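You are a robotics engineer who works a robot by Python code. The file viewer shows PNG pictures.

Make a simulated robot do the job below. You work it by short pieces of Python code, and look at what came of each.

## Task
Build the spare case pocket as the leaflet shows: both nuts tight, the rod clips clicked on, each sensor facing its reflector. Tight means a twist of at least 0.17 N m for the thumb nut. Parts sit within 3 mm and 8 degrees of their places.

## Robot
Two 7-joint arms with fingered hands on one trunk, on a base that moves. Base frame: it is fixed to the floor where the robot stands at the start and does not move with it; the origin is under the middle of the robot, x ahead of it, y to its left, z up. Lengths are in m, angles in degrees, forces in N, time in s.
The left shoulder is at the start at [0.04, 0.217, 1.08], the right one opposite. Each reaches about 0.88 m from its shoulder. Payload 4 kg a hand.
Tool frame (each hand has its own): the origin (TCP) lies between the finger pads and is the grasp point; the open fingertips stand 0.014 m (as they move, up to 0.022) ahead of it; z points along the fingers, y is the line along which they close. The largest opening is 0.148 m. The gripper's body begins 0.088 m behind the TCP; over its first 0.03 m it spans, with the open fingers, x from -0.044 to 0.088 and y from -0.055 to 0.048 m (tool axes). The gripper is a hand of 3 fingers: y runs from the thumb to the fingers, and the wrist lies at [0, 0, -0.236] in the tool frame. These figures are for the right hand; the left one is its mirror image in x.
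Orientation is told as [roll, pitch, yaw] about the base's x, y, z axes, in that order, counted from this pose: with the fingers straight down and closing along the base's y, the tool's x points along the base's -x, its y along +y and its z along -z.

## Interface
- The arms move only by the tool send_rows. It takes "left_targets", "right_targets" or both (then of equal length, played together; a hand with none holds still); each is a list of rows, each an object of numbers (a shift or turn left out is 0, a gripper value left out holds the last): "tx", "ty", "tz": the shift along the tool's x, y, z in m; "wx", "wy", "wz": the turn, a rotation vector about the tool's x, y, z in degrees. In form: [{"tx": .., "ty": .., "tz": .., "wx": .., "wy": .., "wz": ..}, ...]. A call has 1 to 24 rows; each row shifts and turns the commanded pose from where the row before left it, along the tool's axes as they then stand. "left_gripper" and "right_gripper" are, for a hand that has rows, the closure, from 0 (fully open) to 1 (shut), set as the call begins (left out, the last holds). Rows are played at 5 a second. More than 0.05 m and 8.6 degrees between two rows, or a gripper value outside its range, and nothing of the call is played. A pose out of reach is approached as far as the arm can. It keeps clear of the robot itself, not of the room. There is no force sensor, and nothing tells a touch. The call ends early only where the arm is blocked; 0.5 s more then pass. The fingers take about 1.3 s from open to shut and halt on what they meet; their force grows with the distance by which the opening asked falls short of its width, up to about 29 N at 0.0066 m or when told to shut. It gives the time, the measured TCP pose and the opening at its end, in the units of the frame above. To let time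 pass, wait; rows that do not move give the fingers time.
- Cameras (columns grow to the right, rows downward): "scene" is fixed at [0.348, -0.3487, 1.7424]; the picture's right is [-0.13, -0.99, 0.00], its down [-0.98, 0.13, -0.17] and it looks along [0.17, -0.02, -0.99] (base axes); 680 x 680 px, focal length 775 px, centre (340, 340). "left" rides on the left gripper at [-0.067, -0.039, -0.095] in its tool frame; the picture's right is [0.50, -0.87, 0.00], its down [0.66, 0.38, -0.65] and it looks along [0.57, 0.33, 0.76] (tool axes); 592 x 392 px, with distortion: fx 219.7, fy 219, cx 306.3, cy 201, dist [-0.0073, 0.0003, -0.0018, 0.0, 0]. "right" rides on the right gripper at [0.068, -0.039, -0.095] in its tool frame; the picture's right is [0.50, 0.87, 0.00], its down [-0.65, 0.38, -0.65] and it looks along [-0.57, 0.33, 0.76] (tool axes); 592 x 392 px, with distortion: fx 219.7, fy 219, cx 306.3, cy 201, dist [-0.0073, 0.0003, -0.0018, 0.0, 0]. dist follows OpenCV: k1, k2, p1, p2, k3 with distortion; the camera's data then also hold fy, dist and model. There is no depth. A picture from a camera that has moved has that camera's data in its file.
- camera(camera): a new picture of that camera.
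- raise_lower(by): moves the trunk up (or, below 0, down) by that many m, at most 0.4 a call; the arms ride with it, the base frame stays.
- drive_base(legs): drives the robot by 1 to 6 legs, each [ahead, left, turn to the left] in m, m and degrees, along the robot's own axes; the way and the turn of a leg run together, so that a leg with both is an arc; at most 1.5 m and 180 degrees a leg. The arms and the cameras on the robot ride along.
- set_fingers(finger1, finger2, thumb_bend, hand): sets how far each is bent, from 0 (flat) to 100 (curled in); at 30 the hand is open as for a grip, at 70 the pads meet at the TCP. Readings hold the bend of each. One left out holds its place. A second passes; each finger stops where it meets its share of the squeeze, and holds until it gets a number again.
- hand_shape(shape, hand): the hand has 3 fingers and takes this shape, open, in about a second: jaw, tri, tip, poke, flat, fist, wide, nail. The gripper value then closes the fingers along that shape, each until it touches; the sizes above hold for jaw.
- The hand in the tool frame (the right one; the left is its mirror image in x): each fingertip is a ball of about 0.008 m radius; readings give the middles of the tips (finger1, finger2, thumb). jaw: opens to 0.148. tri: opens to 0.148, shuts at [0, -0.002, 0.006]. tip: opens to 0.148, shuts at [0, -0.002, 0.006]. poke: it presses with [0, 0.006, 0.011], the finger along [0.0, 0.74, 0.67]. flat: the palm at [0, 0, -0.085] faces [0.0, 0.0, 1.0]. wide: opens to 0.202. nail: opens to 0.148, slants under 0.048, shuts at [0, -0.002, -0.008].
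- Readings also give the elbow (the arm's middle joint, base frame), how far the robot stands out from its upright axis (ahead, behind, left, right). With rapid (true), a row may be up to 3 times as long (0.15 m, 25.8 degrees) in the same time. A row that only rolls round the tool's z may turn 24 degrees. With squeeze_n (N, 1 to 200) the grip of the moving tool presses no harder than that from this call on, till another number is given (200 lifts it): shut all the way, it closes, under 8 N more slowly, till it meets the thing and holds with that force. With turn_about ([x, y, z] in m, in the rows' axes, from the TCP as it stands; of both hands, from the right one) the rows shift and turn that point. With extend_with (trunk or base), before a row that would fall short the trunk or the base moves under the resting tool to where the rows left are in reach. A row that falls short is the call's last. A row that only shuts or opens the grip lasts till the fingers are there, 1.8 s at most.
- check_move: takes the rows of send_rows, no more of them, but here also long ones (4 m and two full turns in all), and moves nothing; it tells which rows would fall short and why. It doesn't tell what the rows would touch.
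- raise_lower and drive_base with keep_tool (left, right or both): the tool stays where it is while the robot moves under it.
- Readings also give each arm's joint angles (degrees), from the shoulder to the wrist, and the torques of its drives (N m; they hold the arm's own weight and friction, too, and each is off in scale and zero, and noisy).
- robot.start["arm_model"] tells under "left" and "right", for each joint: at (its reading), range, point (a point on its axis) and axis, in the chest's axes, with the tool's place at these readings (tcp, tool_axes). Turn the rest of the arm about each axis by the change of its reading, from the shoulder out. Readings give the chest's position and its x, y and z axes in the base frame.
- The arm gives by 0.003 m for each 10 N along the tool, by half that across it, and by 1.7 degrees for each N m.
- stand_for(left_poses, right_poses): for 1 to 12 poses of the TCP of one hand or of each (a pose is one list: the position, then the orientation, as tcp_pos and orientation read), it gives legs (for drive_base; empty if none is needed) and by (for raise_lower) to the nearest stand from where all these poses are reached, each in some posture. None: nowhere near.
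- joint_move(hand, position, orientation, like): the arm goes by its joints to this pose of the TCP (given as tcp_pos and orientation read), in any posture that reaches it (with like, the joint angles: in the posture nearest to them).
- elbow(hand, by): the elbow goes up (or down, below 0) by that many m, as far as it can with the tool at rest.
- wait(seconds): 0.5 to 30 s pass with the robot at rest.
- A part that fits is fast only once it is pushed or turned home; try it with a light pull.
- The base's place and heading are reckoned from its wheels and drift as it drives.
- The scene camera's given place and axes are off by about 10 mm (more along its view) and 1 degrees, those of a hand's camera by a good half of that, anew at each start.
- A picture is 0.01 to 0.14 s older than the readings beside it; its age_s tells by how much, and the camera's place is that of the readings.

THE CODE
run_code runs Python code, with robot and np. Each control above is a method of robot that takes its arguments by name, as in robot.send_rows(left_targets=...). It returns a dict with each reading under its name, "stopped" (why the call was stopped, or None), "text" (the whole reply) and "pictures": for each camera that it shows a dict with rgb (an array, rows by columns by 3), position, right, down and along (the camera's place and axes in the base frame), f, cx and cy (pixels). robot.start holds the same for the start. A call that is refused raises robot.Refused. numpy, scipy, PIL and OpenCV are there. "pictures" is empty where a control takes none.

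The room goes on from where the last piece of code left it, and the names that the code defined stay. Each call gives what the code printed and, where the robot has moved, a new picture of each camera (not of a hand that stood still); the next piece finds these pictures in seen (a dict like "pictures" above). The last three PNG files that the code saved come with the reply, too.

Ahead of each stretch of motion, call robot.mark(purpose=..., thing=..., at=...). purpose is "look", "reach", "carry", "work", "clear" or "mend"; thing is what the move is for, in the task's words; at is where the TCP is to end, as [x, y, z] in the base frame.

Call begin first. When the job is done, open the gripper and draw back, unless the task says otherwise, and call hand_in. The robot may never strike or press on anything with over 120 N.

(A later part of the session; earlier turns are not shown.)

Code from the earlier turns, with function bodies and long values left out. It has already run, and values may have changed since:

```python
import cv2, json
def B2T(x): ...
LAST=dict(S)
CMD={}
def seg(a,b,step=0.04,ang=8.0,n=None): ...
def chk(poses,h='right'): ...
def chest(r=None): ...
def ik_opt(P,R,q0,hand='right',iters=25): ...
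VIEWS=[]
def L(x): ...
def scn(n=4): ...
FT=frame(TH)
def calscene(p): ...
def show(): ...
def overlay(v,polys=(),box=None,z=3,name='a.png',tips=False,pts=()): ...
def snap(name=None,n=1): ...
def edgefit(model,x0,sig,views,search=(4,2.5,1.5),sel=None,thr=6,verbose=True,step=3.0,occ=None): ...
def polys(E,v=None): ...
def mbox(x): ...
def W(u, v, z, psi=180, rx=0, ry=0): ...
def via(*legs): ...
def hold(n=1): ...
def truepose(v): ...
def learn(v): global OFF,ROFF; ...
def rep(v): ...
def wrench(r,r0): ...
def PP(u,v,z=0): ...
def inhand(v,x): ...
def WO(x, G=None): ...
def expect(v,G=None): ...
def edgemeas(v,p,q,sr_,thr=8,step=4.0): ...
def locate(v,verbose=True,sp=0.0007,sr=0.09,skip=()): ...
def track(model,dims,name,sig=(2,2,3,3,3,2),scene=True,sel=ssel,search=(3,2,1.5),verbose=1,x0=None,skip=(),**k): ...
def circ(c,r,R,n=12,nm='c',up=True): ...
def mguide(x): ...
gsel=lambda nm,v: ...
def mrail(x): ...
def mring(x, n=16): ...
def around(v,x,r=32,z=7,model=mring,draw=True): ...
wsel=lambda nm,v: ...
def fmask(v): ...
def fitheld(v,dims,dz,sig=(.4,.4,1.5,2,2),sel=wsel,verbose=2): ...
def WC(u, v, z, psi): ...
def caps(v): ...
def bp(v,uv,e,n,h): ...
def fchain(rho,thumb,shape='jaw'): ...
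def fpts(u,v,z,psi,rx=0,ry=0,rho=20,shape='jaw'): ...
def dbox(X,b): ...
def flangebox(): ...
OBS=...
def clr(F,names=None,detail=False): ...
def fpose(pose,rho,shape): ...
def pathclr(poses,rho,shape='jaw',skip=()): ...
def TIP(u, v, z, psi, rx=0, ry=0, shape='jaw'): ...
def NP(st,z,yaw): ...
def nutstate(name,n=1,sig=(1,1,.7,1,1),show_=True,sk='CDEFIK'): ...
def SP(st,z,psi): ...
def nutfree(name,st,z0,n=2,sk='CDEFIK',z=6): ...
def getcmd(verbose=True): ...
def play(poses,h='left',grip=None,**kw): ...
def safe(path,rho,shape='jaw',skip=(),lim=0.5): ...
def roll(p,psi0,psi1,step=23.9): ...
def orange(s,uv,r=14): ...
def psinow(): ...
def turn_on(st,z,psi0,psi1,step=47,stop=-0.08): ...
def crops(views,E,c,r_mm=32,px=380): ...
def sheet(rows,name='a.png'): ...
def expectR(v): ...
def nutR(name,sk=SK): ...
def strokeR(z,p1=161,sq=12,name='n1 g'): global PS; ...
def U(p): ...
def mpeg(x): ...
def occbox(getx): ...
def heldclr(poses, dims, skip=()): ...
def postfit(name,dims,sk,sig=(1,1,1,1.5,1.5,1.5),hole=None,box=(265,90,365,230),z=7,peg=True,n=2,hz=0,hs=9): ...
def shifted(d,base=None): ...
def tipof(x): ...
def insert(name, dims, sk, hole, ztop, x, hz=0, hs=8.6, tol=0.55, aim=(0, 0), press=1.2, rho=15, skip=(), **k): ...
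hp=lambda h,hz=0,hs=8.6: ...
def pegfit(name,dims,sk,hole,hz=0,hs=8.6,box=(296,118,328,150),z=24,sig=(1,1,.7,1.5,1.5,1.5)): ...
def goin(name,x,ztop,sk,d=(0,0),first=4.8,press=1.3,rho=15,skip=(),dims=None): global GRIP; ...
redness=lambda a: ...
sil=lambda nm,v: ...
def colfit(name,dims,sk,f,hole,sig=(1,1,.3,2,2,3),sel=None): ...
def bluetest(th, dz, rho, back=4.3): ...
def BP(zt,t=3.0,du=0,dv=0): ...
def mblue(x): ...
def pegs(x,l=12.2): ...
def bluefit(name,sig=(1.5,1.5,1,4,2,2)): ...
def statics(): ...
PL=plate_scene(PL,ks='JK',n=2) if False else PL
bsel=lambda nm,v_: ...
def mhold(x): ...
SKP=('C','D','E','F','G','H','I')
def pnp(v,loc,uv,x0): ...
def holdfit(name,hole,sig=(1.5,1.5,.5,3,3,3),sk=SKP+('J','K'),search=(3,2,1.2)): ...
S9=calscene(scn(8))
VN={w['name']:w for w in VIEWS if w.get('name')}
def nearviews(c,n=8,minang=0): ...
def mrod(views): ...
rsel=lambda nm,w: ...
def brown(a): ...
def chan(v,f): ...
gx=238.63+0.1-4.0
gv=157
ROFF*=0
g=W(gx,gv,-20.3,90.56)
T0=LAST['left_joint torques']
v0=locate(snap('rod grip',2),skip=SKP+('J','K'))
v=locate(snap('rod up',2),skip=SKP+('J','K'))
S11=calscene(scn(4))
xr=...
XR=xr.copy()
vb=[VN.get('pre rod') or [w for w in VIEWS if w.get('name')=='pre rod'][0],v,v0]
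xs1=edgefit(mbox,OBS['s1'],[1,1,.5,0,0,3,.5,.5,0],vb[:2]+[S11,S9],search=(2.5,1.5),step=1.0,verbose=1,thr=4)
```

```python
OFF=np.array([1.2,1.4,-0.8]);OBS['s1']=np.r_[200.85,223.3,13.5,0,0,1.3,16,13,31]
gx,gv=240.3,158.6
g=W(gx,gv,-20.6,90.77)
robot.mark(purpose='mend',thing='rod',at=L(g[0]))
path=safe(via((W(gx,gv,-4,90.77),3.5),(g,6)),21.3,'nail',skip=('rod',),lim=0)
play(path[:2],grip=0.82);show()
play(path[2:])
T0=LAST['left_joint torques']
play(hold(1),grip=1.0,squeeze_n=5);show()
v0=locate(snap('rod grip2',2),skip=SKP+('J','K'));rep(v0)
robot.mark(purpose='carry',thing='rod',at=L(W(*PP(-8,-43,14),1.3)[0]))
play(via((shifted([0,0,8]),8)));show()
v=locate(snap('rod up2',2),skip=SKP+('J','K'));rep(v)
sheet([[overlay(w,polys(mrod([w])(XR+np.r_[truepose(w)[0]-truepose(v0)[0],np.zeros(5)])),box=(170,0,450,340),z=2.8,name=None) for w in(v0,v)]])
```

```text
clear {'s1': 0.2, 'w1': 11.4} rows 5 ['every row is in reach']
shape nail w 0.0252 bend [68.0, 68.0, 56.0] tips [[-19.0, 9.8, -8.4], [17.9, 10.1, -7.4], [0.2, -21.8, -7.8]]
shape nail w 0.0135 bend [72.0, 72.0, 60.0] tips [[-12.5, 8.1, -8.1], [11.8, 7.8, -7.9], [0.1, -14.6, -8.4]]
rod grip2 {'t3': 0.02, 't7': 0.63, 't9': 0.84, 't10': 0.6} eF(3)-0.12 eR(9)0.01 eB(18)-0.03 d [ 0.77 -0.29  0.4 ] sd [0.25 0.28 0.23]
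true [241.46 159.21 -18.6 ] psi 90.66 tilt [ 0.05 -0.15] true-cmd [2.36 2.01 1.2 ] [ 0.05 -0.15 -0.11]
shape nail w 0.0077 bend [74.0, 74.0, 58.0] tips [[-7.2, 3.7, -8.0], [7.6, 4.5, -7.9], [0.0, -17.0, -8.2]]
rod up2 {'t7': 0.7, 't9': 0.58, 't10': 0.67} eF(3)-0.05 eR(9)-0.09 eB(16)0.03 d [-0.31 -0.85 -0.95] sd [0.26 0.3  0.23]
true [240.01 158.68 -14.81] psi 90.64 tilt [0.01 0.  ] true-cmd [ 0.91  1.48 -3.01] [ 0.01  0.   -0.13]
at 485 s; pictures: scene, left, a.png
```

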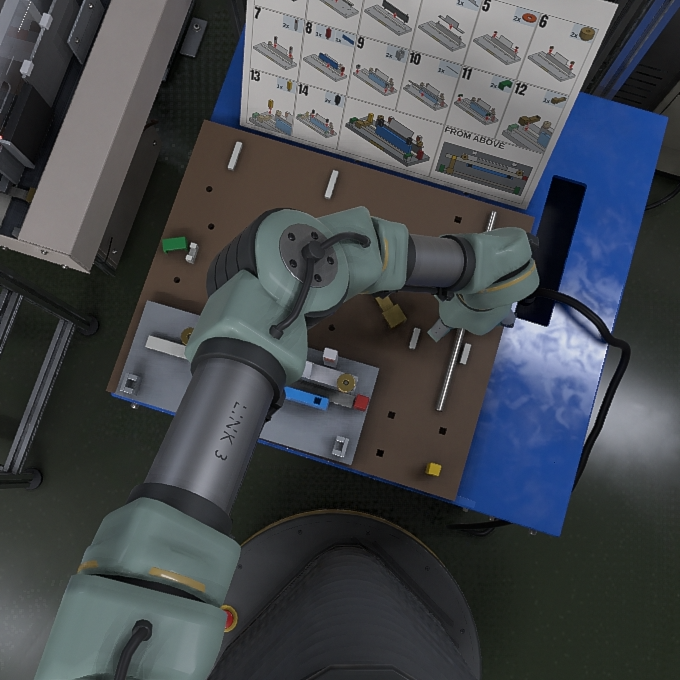

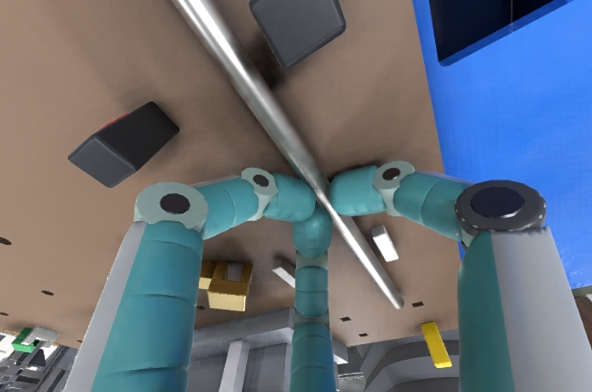

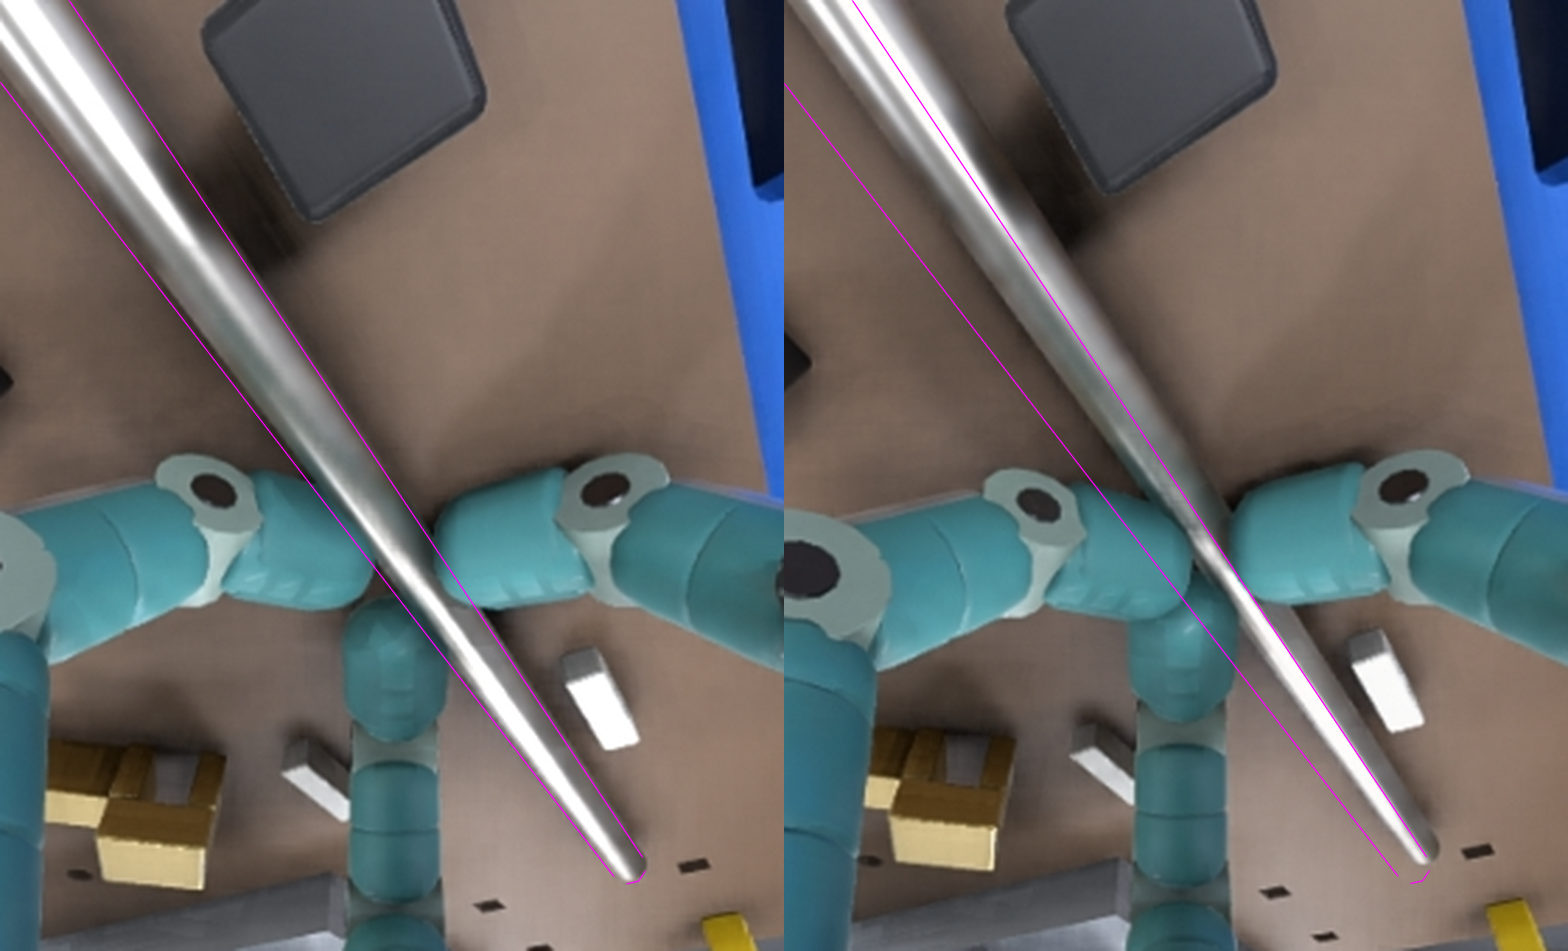

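```python
S12=calscene(scn(4));S12['name']='sc12'
vb=[chan(w,brown) for w in (S12,v)]
xr=edgefit(mrod(vb),[247,167,-12.45,0,0,90.7,283.1,5.14],[3,1,3,0,2,1.5,0,0],vb,search=(4,2.5,1.5,1.2),sel=rsel,step=3,verbose=1,thr=5)
print(wrench(LAST,T0))
for w in VIEWS[-5:]:print(w['name'],'read-cmd',((w['tcp'][0]-w['cmd'][0])@FT*1e3).round(2),'true-cmd',((w['true'][0]-w['cmd'][0])@FT*1e3).round(2),w['q'])
print(LAST['text'])
sheet([[overlay(v,box=(250,150,380,270),z=6.5,name=None),overlay(v,polys(mrod([v])(xr)),box=(250,150,380,270),z=6.5,name=None,tips=True)]])
```

```text
fit [247.47 166.28 -11.3    0.     0.41  91.09 283.1    5.14] sd [0.06 0.13 0.18 0.   0.11 0.03 0.   0.  ]
(array([-2.3, -1.2,  8.7]), array([ 2.83,  1.61,  0.94,  0.3 , -0.16,  0.18,  0.04]))
pre rod read-cmd [ 1.2   0.06 -1.21] true-cmd [ 1.83  0.78 -0.61] [  66.3   35.3 -108.1   69.9 -116.6   62.9  -37.8]
rod grip read-cmd [0.69 1.41 2.31] true-cmd [1.92 1.73 1.04] [  62.4   32.4 -107.1   62.6 -114.8   60.   -40.9]
rod up read-cmd [ 0.97  1.6  -0.86] true-cmd [ 0.77  1.64 -0.89] [  64.2   34.  -107.6   66.2 -115.7   61.4  -39.5]
rod grip2 read-cmd [1.59 2.29 0.8 ] true-cmd [2.36 2.01 1.2 ] [  62.4   31.4 -106.9   61.3 -114.4   60.3  -41.4]
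rod up2 read-cmd [ 1.22  2.33 -2.05] true-cmd [ 0.91  1.48 -3.01] [  63.    32.1 -107.2   62.9 -115.    60.7  -40.6]
time: 484.5
left_tcp_pos: [0.5317, -0.5378, 0.7218]
left_orientation: [0.0, 0.1, -24.7]
left_width: 0.0077
left_shape: nail
left_bend: [74.0, 74.0, 58.0]
left_fingertips: [[-0.0072, 0.0037, -0.008], [0.0076, 0.0045, -0.0079], [0.0, -0.017, -0.0082]]
left_joint angles: [63.0, 32.1, -107.2, 62.9, -115.0, 60.7, -40.6]
left_joint torques: [19.08, 1.44, 1.16, 0.68, 0.17, -0.12, 0.13]
left_elbow: [0.502, -0.3174, 1.136]
right_tcp_pos: [-0.3724, -0.7769, 1.2019]
right_orientation: [0.4, 0.5, 163.1]
right_width: 0.1479
right_shape: jaw
right_bend: [30.0, 30.0, 30.0]
right_fingertips: [[0.0714, 0.0408, 0.0058], [-0.0708, 0.0408, 0.0065], [0.0001, -0.0823, 0.0067]]
right_joint angles: [96.8, 27.7, 63.0, 111.9, 19.7, 142.5, 34.7]
right_joint torques: [10.47, -1.56, -6.7, -0.97, -0.03, -0.04, 0.1]
right_elbow: [-0.1211, -0.8177, 1.3382]
left joints allow a turn about the tool's z of: [130.0, -240.0]
trunk travel left (down, up): [-0.459, 0.046]
robot x, y, heading: [0.0011, -0.2887, -52.7]
stands out: [0.628, 0.276, 0.46, 0.675]
chest position: [0.0002, -0.2959, 1.2887]
chest axes: [[0.603, -0.7977, -0.0042], [0.7977, 0.603, 0.0007], [0.0019, -0.0038, 1.0]]
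at 485 s; pictures: a.png
```

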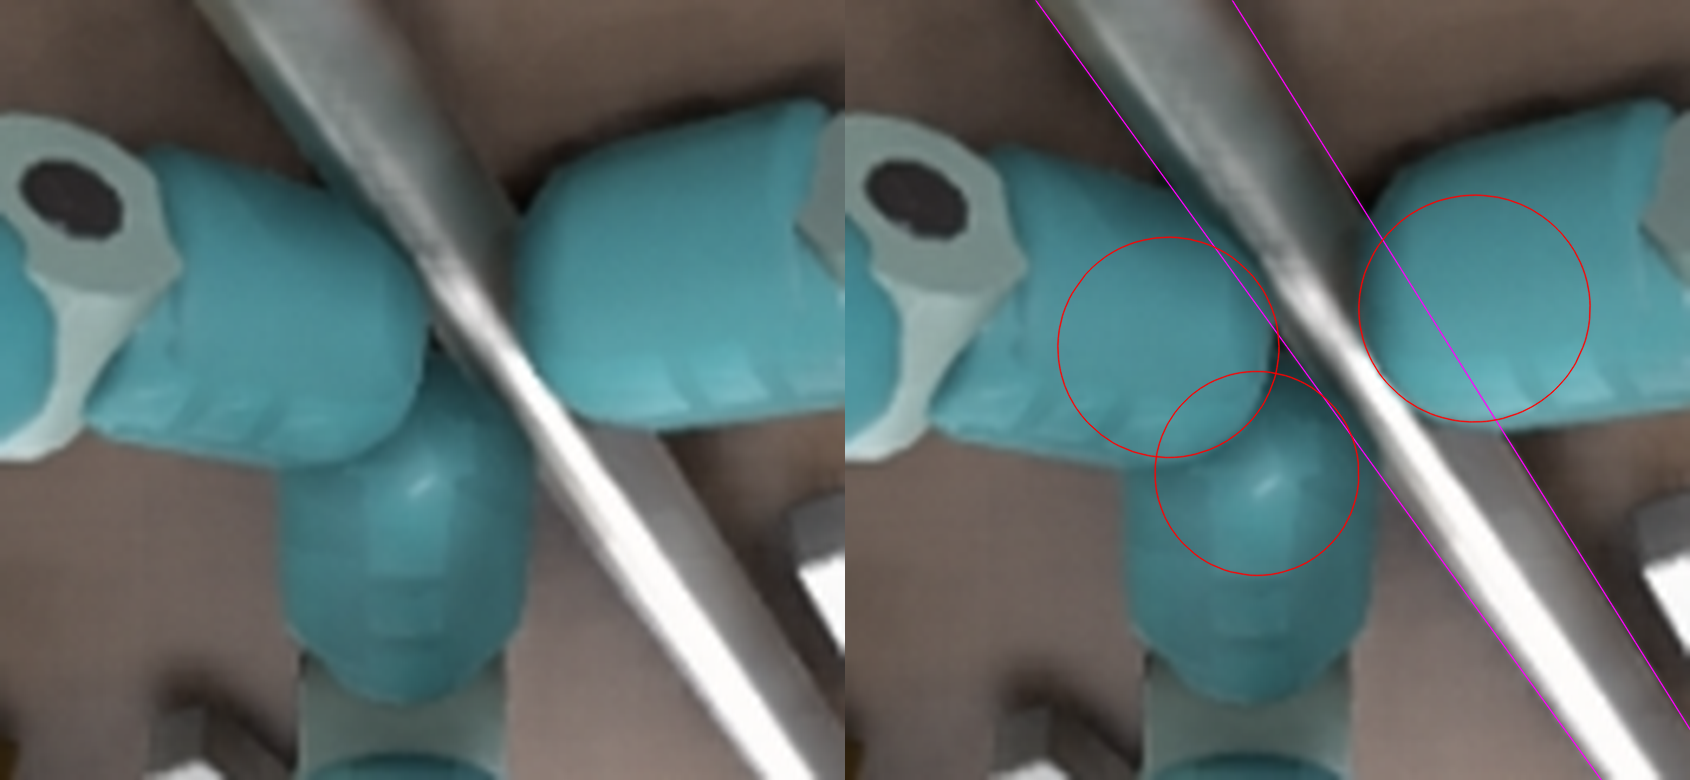

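```python
robot.mark(purpose='mend',thing='rod',at=L(W(243.2,154.3,-18.5,91)[0]))
play([shifted([0.2,-6,-0.4]),shifted([0.3,-12,-0.9])])
OFF=np.array([1.4,1.6,-0.8])
play([W(242.2,148,-14.8,90.9)],grip=0.845);show()
v=locate(snap('rod rel',2),skip=SKP+('J','K'));rep(v)
S12=calscene(scn(4));S12['name']='sc12'
vb=[chan(w,brown) for w in (S12,v)]
xr=edgefit(mrod(vb),[247.5,154.5,-12.45,0,0,91,283.1,5.14],[3,2,0,0,0,1.5,0,0],vb,search=(4,2.5,1.5,1.2),sel=rsel,step=3,verbose=1,thr=5)
sheet([[overlay(v,polys(mrod([v])(xr)),box=(170,0,450,340),z=2.5,name=None),cv2.resize(overlay(S12,polys(mrod([S12])(xr)),box=(380,190,580,433),z=3.5,name=None),(700,850))]])
```

```text
shape nail w 0.0224 bend [69.0, 69.0, 58.0] tips [[-17.6, 10.0, -8.4], [17.0, 9.4, -8.6], [-0.2, -19.4, -8.4]]
rod rel {'t7': 0.74, 't9': 0.87, 't10': 0.68} eF(6)-0.10 eR(7)0.01 eB(17)0.00 d [ 0.71 -0.58 -0.4 ] sd [0.22 0.3  0.18]
true [241.35 147.79 -14.98] psi 91.14 tilt [-0.04  0.  ] true-cmd [ 0.55  1.39 -0.98] [-0.04  0.    0.24]
fit [248.14 155.85 -12.45   0.     0.    90.89 283.1    5.14] sd [0.04 0.13 0.   0.   0.   0.03 0.   0.  ]
at 487 s; pictures: scene, left, a.png
```

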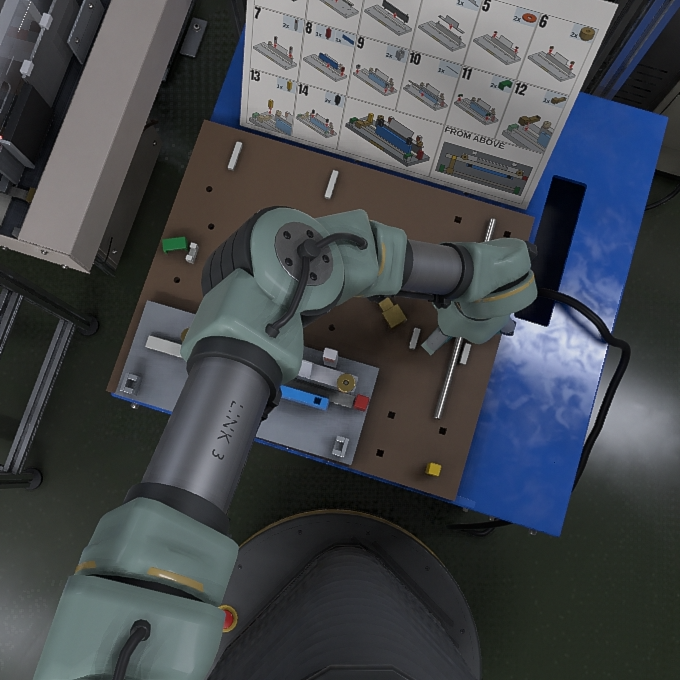

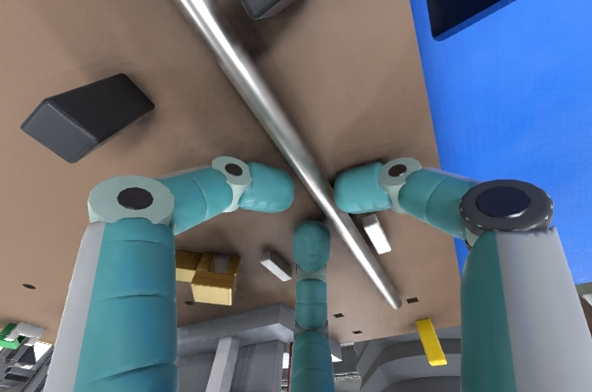

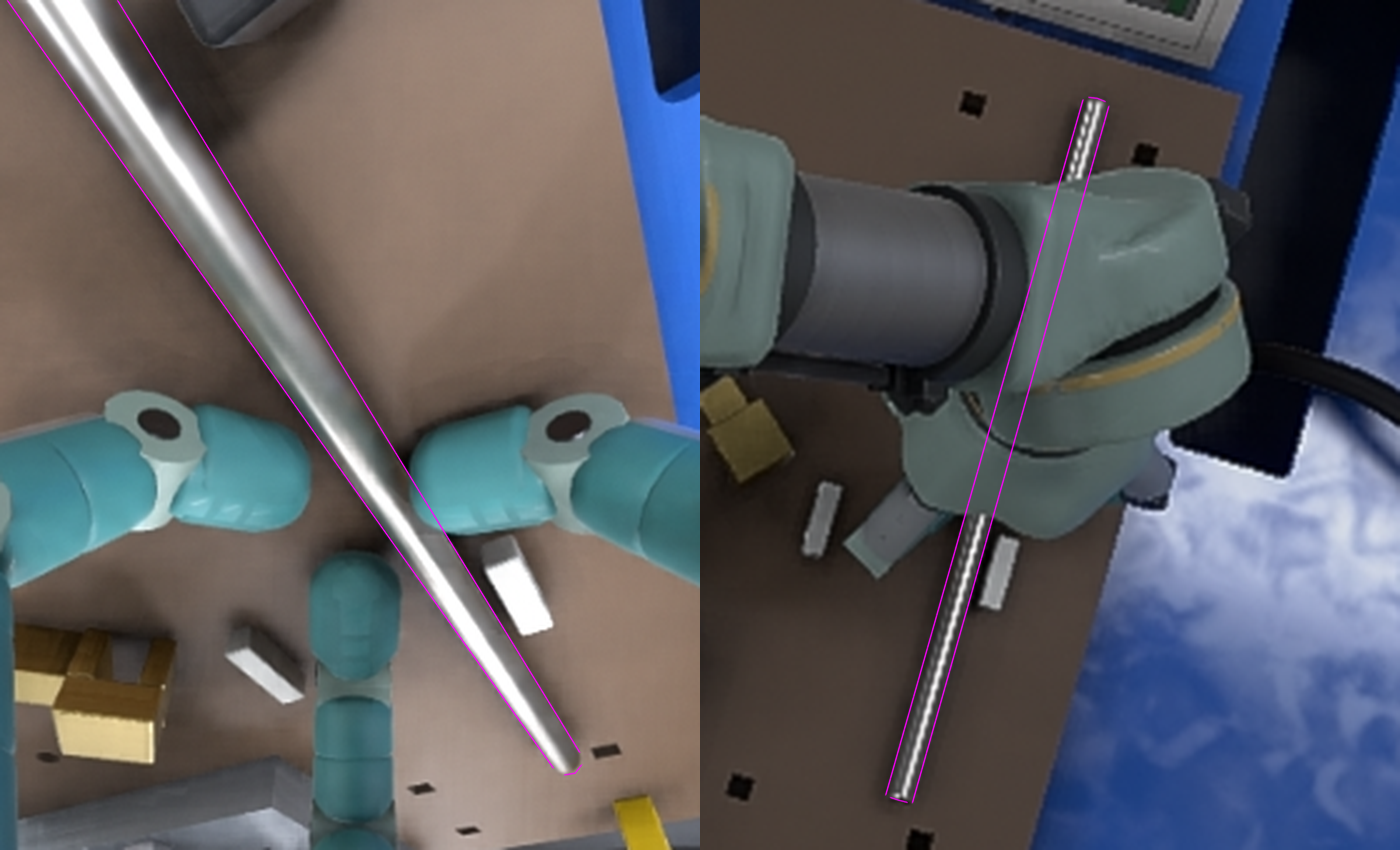

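```python
XR=xr.copy();OBS['rod']=np.r_[248.14,155.85,-7.4,0,0,90.9,284,10,10]
OFF=np.array([0.9,1.3,-0.9])
g=W(243.2,155.8,-19.0,90.8)
play(safe(via((W(243.2,154.5,-16,90.8),8),(g,3)),19.7,'nail',skip=('rod',),lim=0))
T0=LAST['left_joint torques']
play(hold(4),grip=0.935,squeeze_n=7);show()
v0=locate(snap('rod grip3',2),skip=SKP+('J','K'));rep(v0);print((v0['tcp'][0]-v0['cmd'][0])@FT*1e3)
vb=[chan(v0,brown)]
xg=edgefit(mrod(vb),XR,[2,0,0,0,0,1,0,0],vb,search=(3,1.5,1.2),sel=rsel,step=3,verbose=1,thr=5)
sheet([[overlay(v0,box=(250,150,380,270),z=6.5,name=None),overlay(v0,polys(mrod([v0])(xg)),box=(250,150,380,270),z=6.5,name=None,tips=True)]])
```

```text
clear {'s1': 4.7, 'w1': 15.3, 'w2': 23.4} rows 3 ['every row is in reach']
shape nail w 0.015 bend [74.0, 73.0, 59.0] tips [[-9.5, 8.0, -9.9], [10.3, 6.5, -12.1], [0.3, -14.0, -8.9]]
rod grip3 {'t7': 0.68, 't9': 0.75, 't10': 0.67} eF(4)-0.09 eR(7)-0.00 eB(15)-0.03 d [ 0.69 -1.05 -0.52] sd [0.25 0.3  0.21]
true [243.04 156.4  -19.42] psi 91.18 tilt [-0.04  0.02] true-cmd [ 0.74  1.9  -1.32] [-0.04  0.02  0.38]
[ 0.055   2.9473 -0.7971]
fit [247.36 155.85 -12.45   0.     0.    90.92 283.1    5.14] sd [0.04 0.   0.   0.   0.   0.03 0.   0.  ]
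at 489 s; pictures: scene, left, a.png
```

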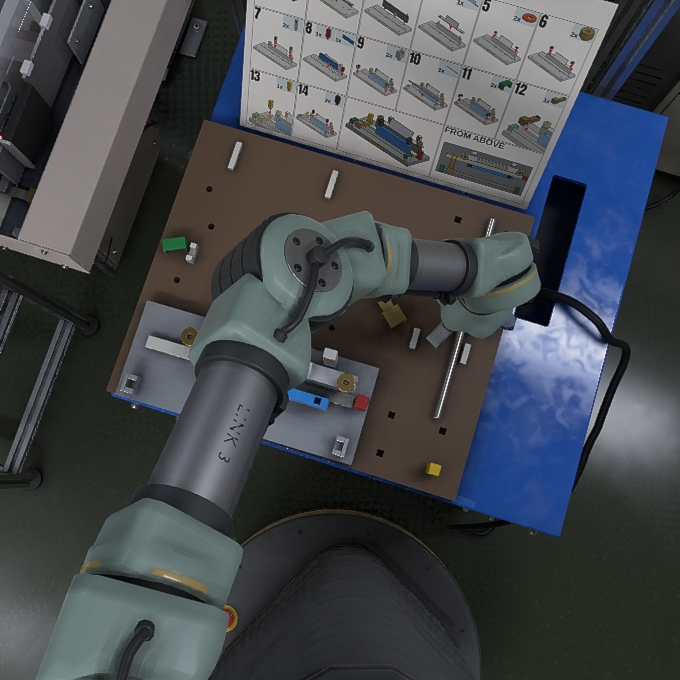

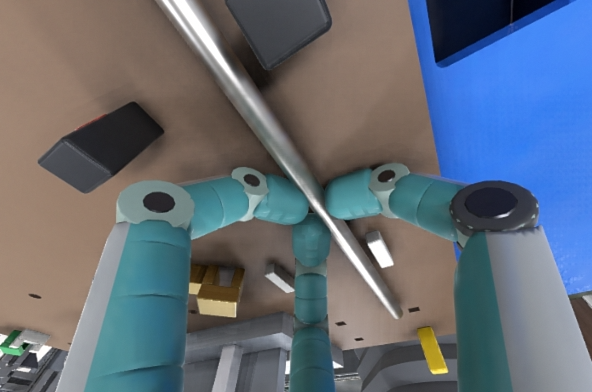

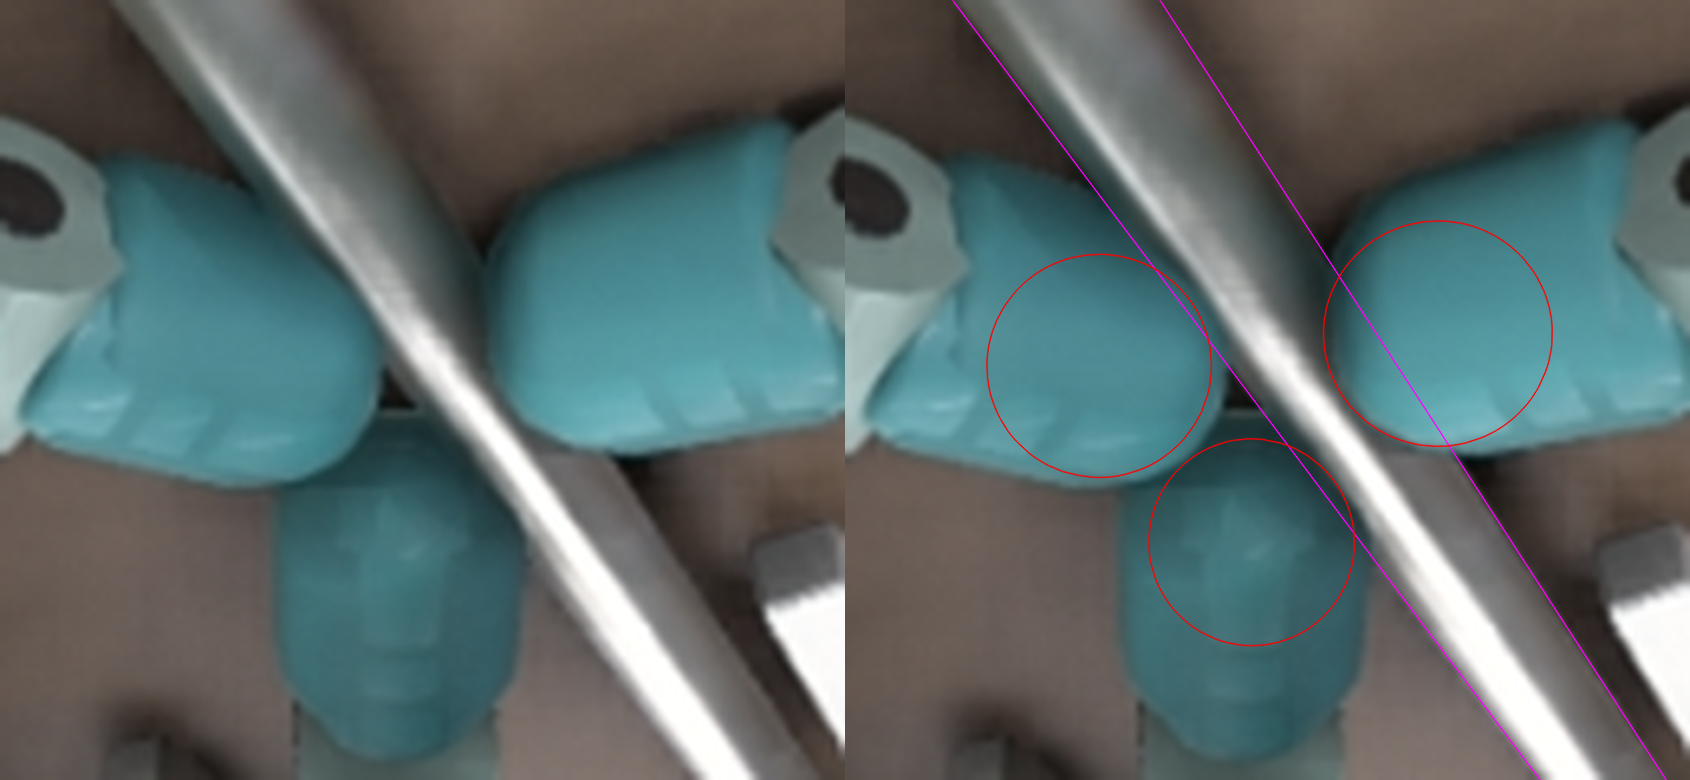

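```python
robot.mark(purpose='carry',thing='rod',at=L(W(*PP(0,-43,14),1.3)[0]))
play(via((shifted([0,0,8]),4)));show()
def rodfit(name,xe,sig=(2,1,3,0,2,1.5),sc=True,f=brown,search=(4,2.5,1.5,1.2)):
    v=locate(snap(name,2),skip=SKP+('J','K'),verbose=False);rep(v);ws=[v]
    if sc:
        S=calscene(scn(4));S['name']='sc';ws.append(S)
    vb=[chan(w,f) for w in ws] if f else ws
    x=edgefit(mrod(vb),np.r_[xe(v) if callable(xe) else xe[:6],283.1,5.14],list(sig)+[0,0],vb,search=search,sel=rsel,step=3,verbose=1,thr=5)
    print('in hand',inhand(v,x)[0].round(2));return v,x,ws
v,x,ws=rodfit('rod up3',xg+[0,0,4,0,0,0,0,0])
print(wrench(LAST,T0))
sheet([[overlay(v,box=(250,150,380,270),z=6.5,name=None),overlay(v,polys(mrod([v])(x)),box=(250,150,380,270),z=6.5,name=None,tips=True)]])
```

```text
shape nail w 0.0116 bend [74.0, 73.0, 60.0] tips [[-7.9, 7.0, -10.3], [8.9, 6.9, -9.6], [-0.6, -13.5, -8.2]]
true [242.63 155.64 -11.83] psi 91.10 tilt [0. 0.] true-cmd [ 0.33  1.14 -1.73] [0.  0.  0.3]
fit [246.57 155.36  -5.79   0.    -1.92  91.61 283.1    5.14] sd [0.05 0.13 0.13 0.   0.08 0.03 0.   0.  ]
in hand [ 0.36 -3.93 -6.04]
(array([-1.9, -0.9,  7. ]), array([ 2.28,  1.27,  0.74,  0.12, -0.03,  0.22,  0.08]))
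at 490 s; pictures: scene, left, a.png
```

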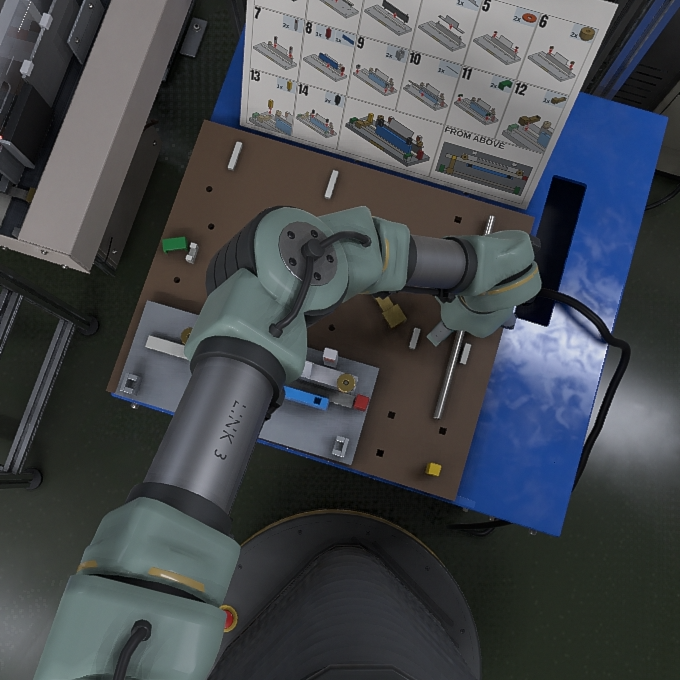

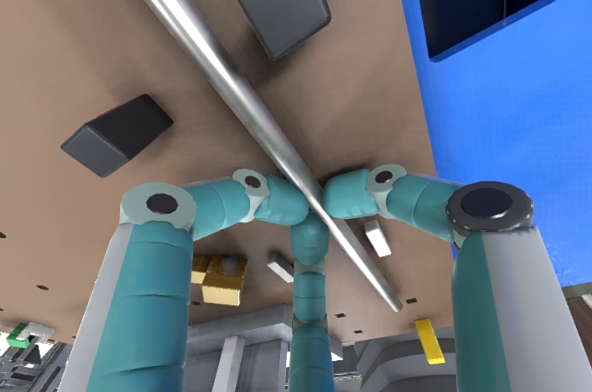

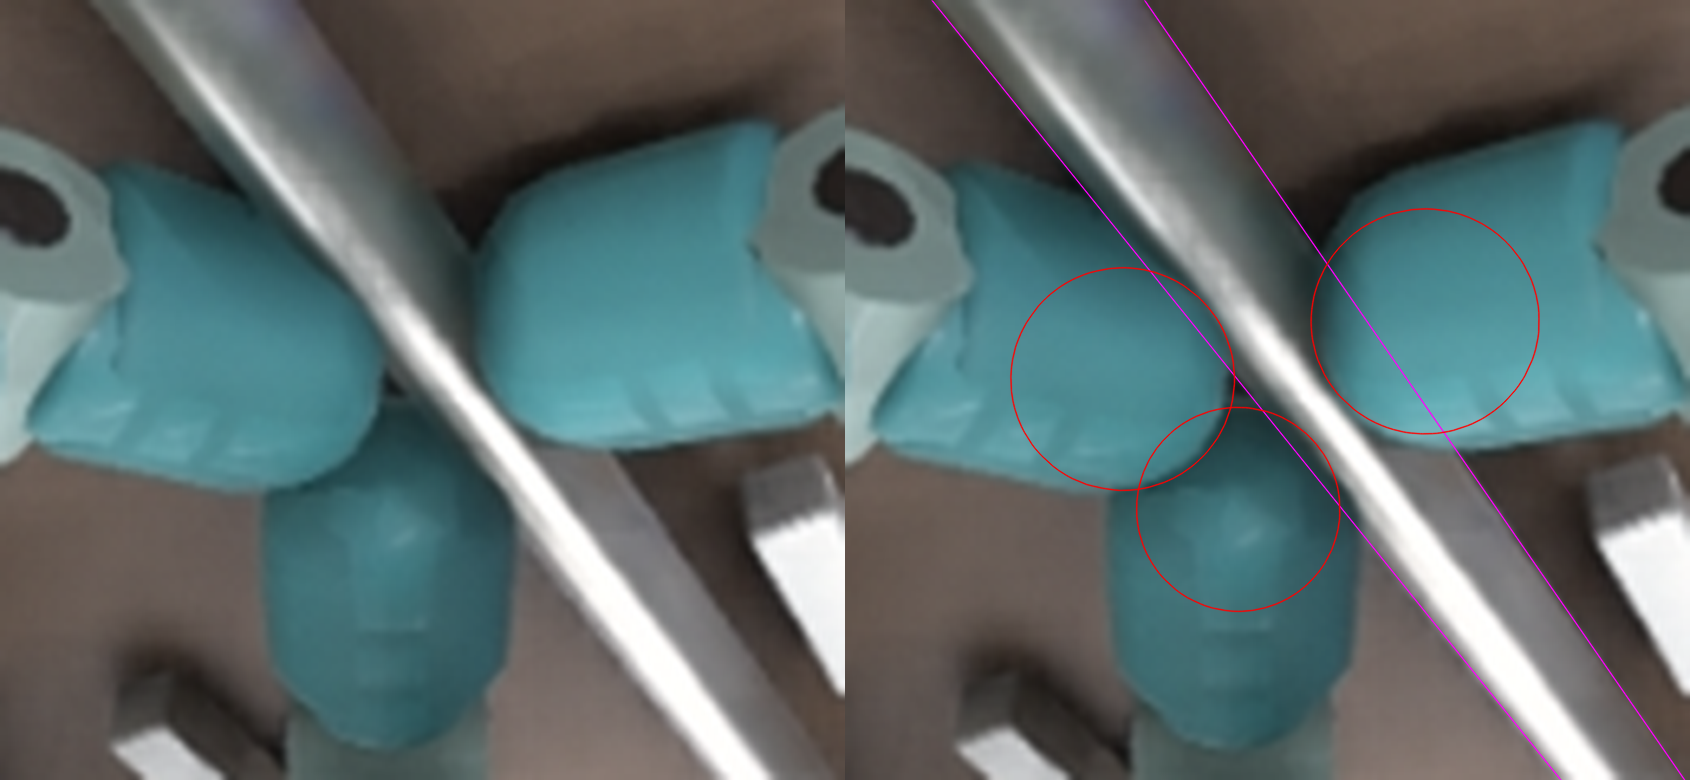

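```python
GRIP=inhand(v,x)
play(via((shifted([-1,0,12]),3)));show()
v,x,ws=rodfit('rod up4',expect)
sheet([[overlay(v,box=(250,150,380,270),z=6.5,name=None),overlay(v,polys(mrod([v])(x)),box=(250,150,380,270),z=6.5,name=None,tips=True)]])
```

```text
shape nail w 0.0116 bend [74.0, 73.0, 60.0] tips [[-7.9, 7.0, -10.3], [8.9, 6.9, -9.6], [-0.6, -13.5, -8.2]]
true [242.4 154.5   1.5] psi 91.15 tilt [-0.01  0.07] true-cmd [ 1.1 -0.  -0.4] [-0.01  0.07  0.35]
fit [246.43 154.22   7.78   0.07  -1.72  91.48 283.1    5.14] sd [0.05 0.13 0.14 0.   0.08 0.03 0.   0.  ]
in hand [ 0.36 -4.02 -6.28]
at 491 s; pictures: scene, left, a.png
```

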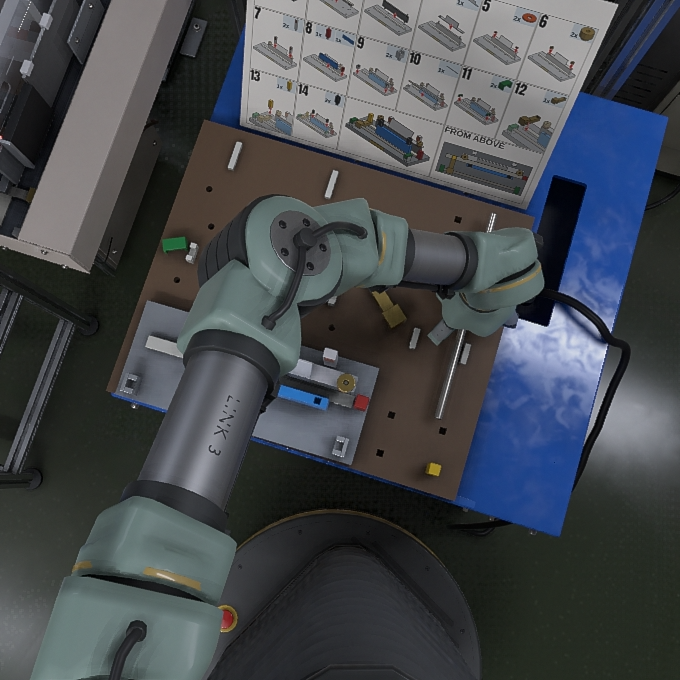

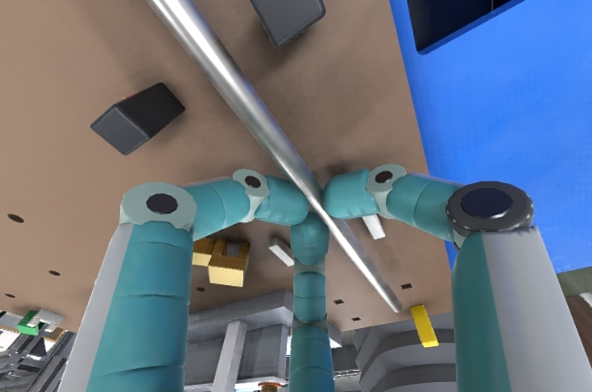

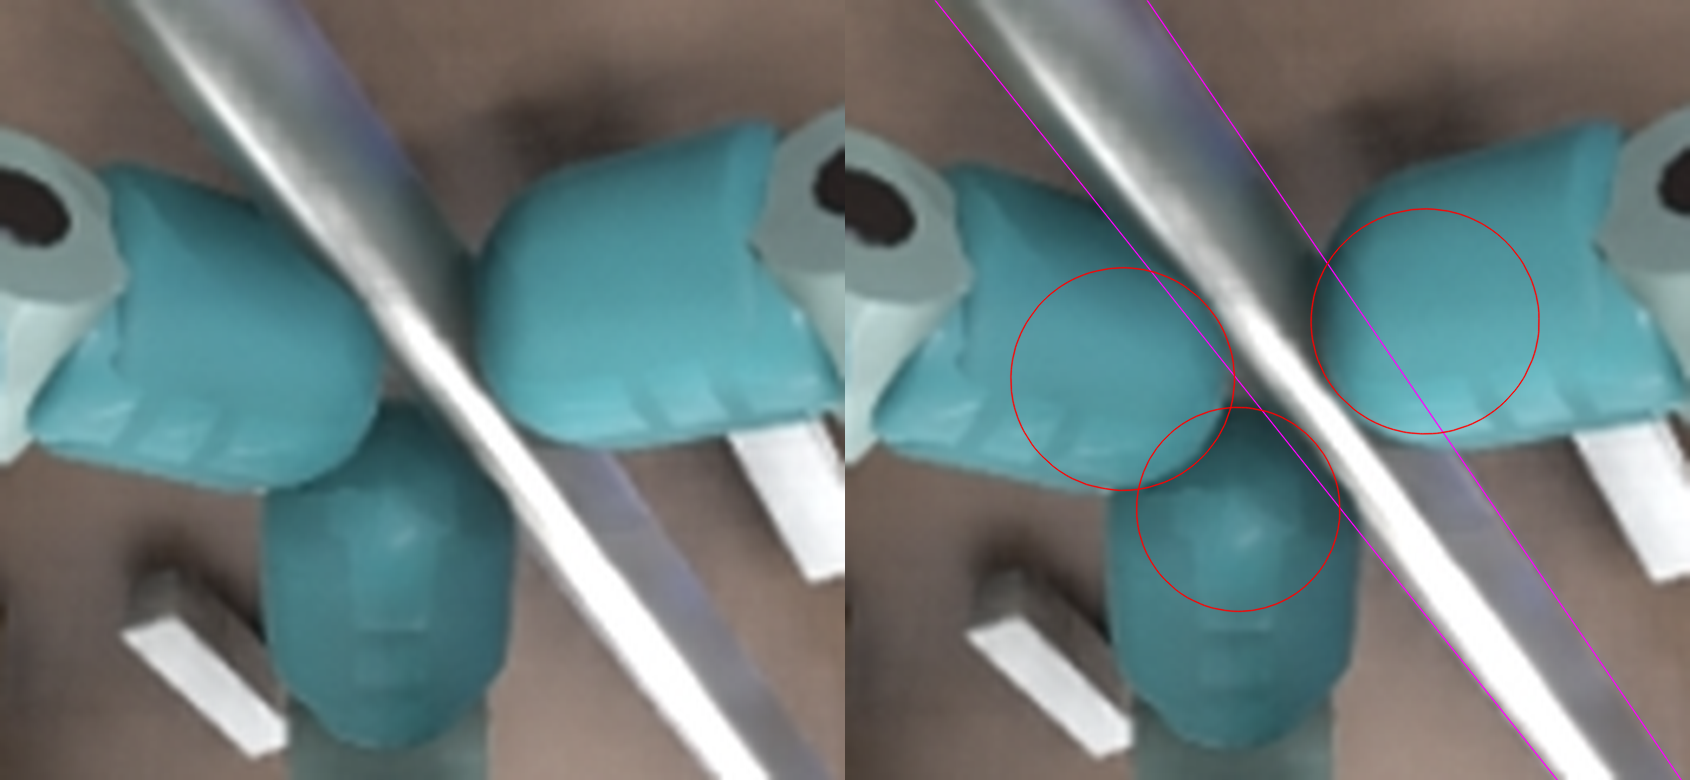

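```python
GRIP=inhand(v,np.r_[x[:3],0,x[4:6]]);OBS.pop('rod',None);OFF=np.array([0.7,1.0,-1.0])
def rodclr(poses,skip=()):
    g=np.c_[np.linspace(-142,142,72),np.zeros(72),np.zeros(72)];best={};ps=[CMD['left']]+list(poses)
    for a,b in zip(ps[:-1],ps[1:]):
        for p in seg(a,b,step=0.004,ang=1):
            R=FT.T@p[1];X=B2T(p[0])*1e3+OFF+R@GRIP[0]+g@(R@GRIP[1]).T
            for k,bx in OBS.items():
                if k not in skip:best[k]=min(best.get(k,99),round(float(dbox(X,bx).min()-5),1))
    return {k:d for k,d in best.items() if d<25}
from scipy.interpolate import PchipInterpolator
def smooth(keys,n):
    K=np.array(keys,float);s=np.r_[0,np.cumsum(np.sqrt((np.diff(K[:,:3],axis=0)**2).sum(1)+(2.5*np.diff(K[:,5]))**2))];s/=s[-1]
    t=np.linspace(0,1,n+1)[1:];e=0.35*t+0.65*(3*t*t-2*t**3)
    return PchipInterpolator(s,K)(e)
xe=np.r_[x[:3],0,x[4:6]]
keys=[xe,[244,146,36,0,-1,90.5],[238,70,55,0,0,74],[215,-5,58,2,0,42],[160,-52,58,5,0,12],[70,-63,54,8,0,2.5],np.r_[PP(8,-47,45),8,0,PL[2]],np.r_[PP(0,-47,36),8,0,PL[2]]]
X=smooth(keys,24);path=[WO(a) for a in X]
print(np.abs(np.diff(X,axis=0)).max(0));print(rodclr(path),pathclr(path,[11,11,14],'nail'));print(chk(path,'left')[:400])
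fin=WO(np.r_[PP(0,-47,18),8,0,PL[2]]);print(clr(fpose(fin,[11,11,14],'nail'),['blueP','plate'],True),clr(fpose(fin,20,'nail'),['blueP','plate'],True))
```

```text
[24.4836 21.9373 12.4075  1.0407  0.3056  9.1767]
{'s2': 13.3, 'w2': 17.0, 'hK': 5.0, 'hJ': 5.3} {'s1': 23.4, 'redI': 24.3, 'blueP': 11.1, 'hK': 23.9}
left hand would fall short: row 17, 18, 19, 20, 21, 22, 23, 24 (row 17: joint 3, 5 at its end (1 is at the shoulder); short by 0.014 m and 2.0 degrees; another posture of the arm reaches the last pose; with extend_with the robot looks for a place from which the rows are in reach)
left fingertips at the last pose, as now bent (base frame): [[0.439, -0.24, 0.778], [0.446, -0.225, 0.778], [0.424, -0.
{'plate': [12.7, 13.3, 10.3], 'blueP': [6.0, 6.6, 41.6]} {'plate': [13.1, 14.2, 9.4], 'blueP': [3.5, 4.0, 47.6]}
at 491 s; pictures: scene
```

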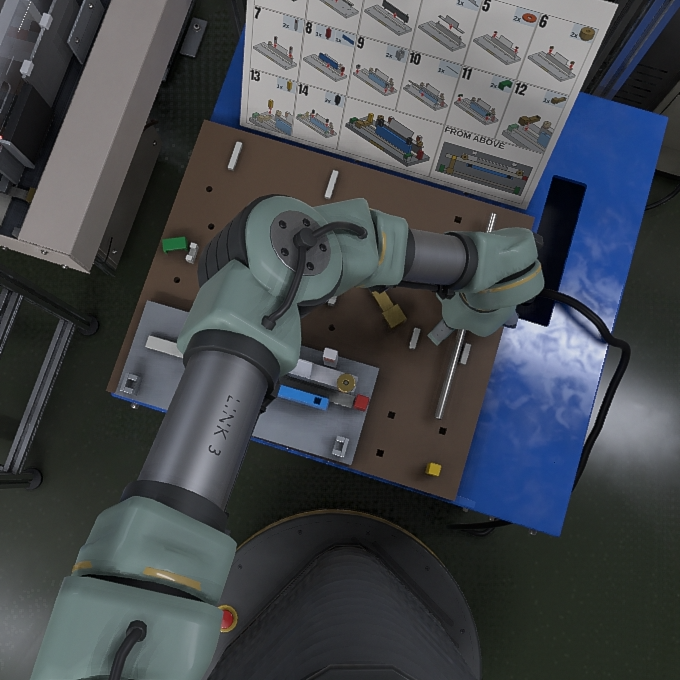

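```python
def mk(lean,pre=None,n=24):
    pre=lean if pre is None else pre
    keys=[xe,[244,146,36,0,-1,90.5],[238,70,55,0,0,74],[215,-5,58,0,0,42],[160,-50,56,0,0,12],[70,-62,50,pre,0,2.5],np.r_[PP(8,-47,42),lean,0,PL[2]],np.r_[PP(0,-47,36),lean,0,PL[2]]]
    return [WO(a) for a in smooth(keys,n)]
for lean,pre in((6,3),(5,2),(4,1),(3,0),(2,0),(0,0)):
    p=mk(lean,pre,23);fin=WO(np.r_[PP(0,-47,17),lean,0,PL[2]])
    print(lean,pathclr(p,[11,11,14],'nail').get('blueP'),clr(fpose(fin,[11,11,14],'nail'),['blueP']),clr(fpose(fin,18,'nail'),['blueP']),chk(p+[fin],'left').split('\n')[0][:170])
```

```text
6 10.4 4.4 2.5 left hand would fall short: row 19, 20, 21, 22, 23, 24 (row 19: joint 5 at its end (1 is at the shoulder); short by 0.01 m and 1.0 degrees; another posture of the arm rea
5 10.0 3.7 1.9 left hand would fall short: row 20, 21, 22, 23, 24 (row 20: joint 5 at its end (1 is at the shoulder); short by 0.011 m and 1.0 degrees; another posture of the arm reache
4 9.7 3.0 1.2 left hand would fall short: row 24 (row 24: joint 5 at its end (1 is at the shoulder); short by 0.019 m and 1.0 degrees; another posture of the arm reaches the last pose;
3 9.2 2.3 0.6 every row is in reach
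2 8.8 1.6 -0.1 every row is in reach
0 8.1 0.2 -1.5 every row is in reach
at 491 s; pictures: scene
```

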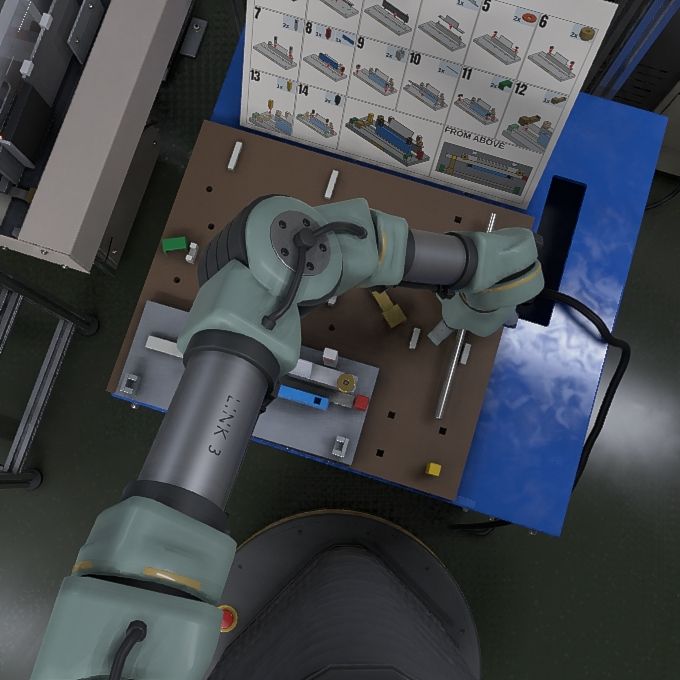

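```python
Pc,Rc=chest();q0=np.array(LAST['left_joint angles'])
def solve(p,dz=0,q=None):
    q=q0 if q is None else q
    return ik_opt(Rc.T@(p[0]-Pc-[0,0,dz]),Rc.T@p[1],q,'left')
p=mk(3,0,23);q=q0
for a in p[::3]+[p[-1]]:q,e=solve(a,0,q)
qs=q;print(qs.round(0),e)
for dz in(0.04,0,-0.03,-0.06):
  for lean in(3,6):
    o=[]
    for z in(36,17):
        q,e=solve(WO(np.r_[PP(0,-47,z),lean,0,PL[2]]),dz,qs);o.append((q.round(0).astype(int).tolist(),round(e*1e3,1)))
    print(dz,lean,o)
```

```text
[  28.   75.  -87.  123. -163.   67. -103.] 0.0018375714010673446
0.04 3 [([24, 71, -85, 115, -163, 63, -103], np.float64(4.0)), ([22, 68, -85, 112, -163, 61, -103], np.float64(4.5))]
0.04 6 [([19, 71, -79, 115, -163, 63, -105], np.float64(17.4)), ([18, 69, -79, 111, -163, 60, -105], np.float64(17.9))]
0 3 [([28, 75, -87, 123, -163, 67, -103], np.float64(1.8)), ([26, 73, -86, 119, -163, 65, -103], np.float64(3.1))]
0 6 [([22, 75, -80, 123, -163, 67, -105], np.float64(15.1)), ([21, 73, -80, 119, -163, 65, -105], np.float64(16.4))]
-0.03 3 [([20, 78, -75, 128, -163, 72, -107], np.float64(0.1)), ([29, 76, -87, 125, -163, 68, -103], np.float64(0.9))]
-0.03 6 [([25, 79, -80, 128, -163, 70, -105], np.float64(12.0)), ([23, 77, -80, 125, -163, 68, -105], np.float64(14.1))]
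-0.06 3 [([23, 81, -75, 133, -161, 75, -108], np.float64(0.1)), ([21, 79, -75, 130, -162, 73, -107], np.float64(0.1))]
-0.06 6 [([28, 82, -82, 133, -163, 74, -105], np.float64(7.8)), ([26, 80, -81, 130, -163, 71, -105], np.float64(10.6))]
at 491 s; pictures: none, as the robot has not moved
```

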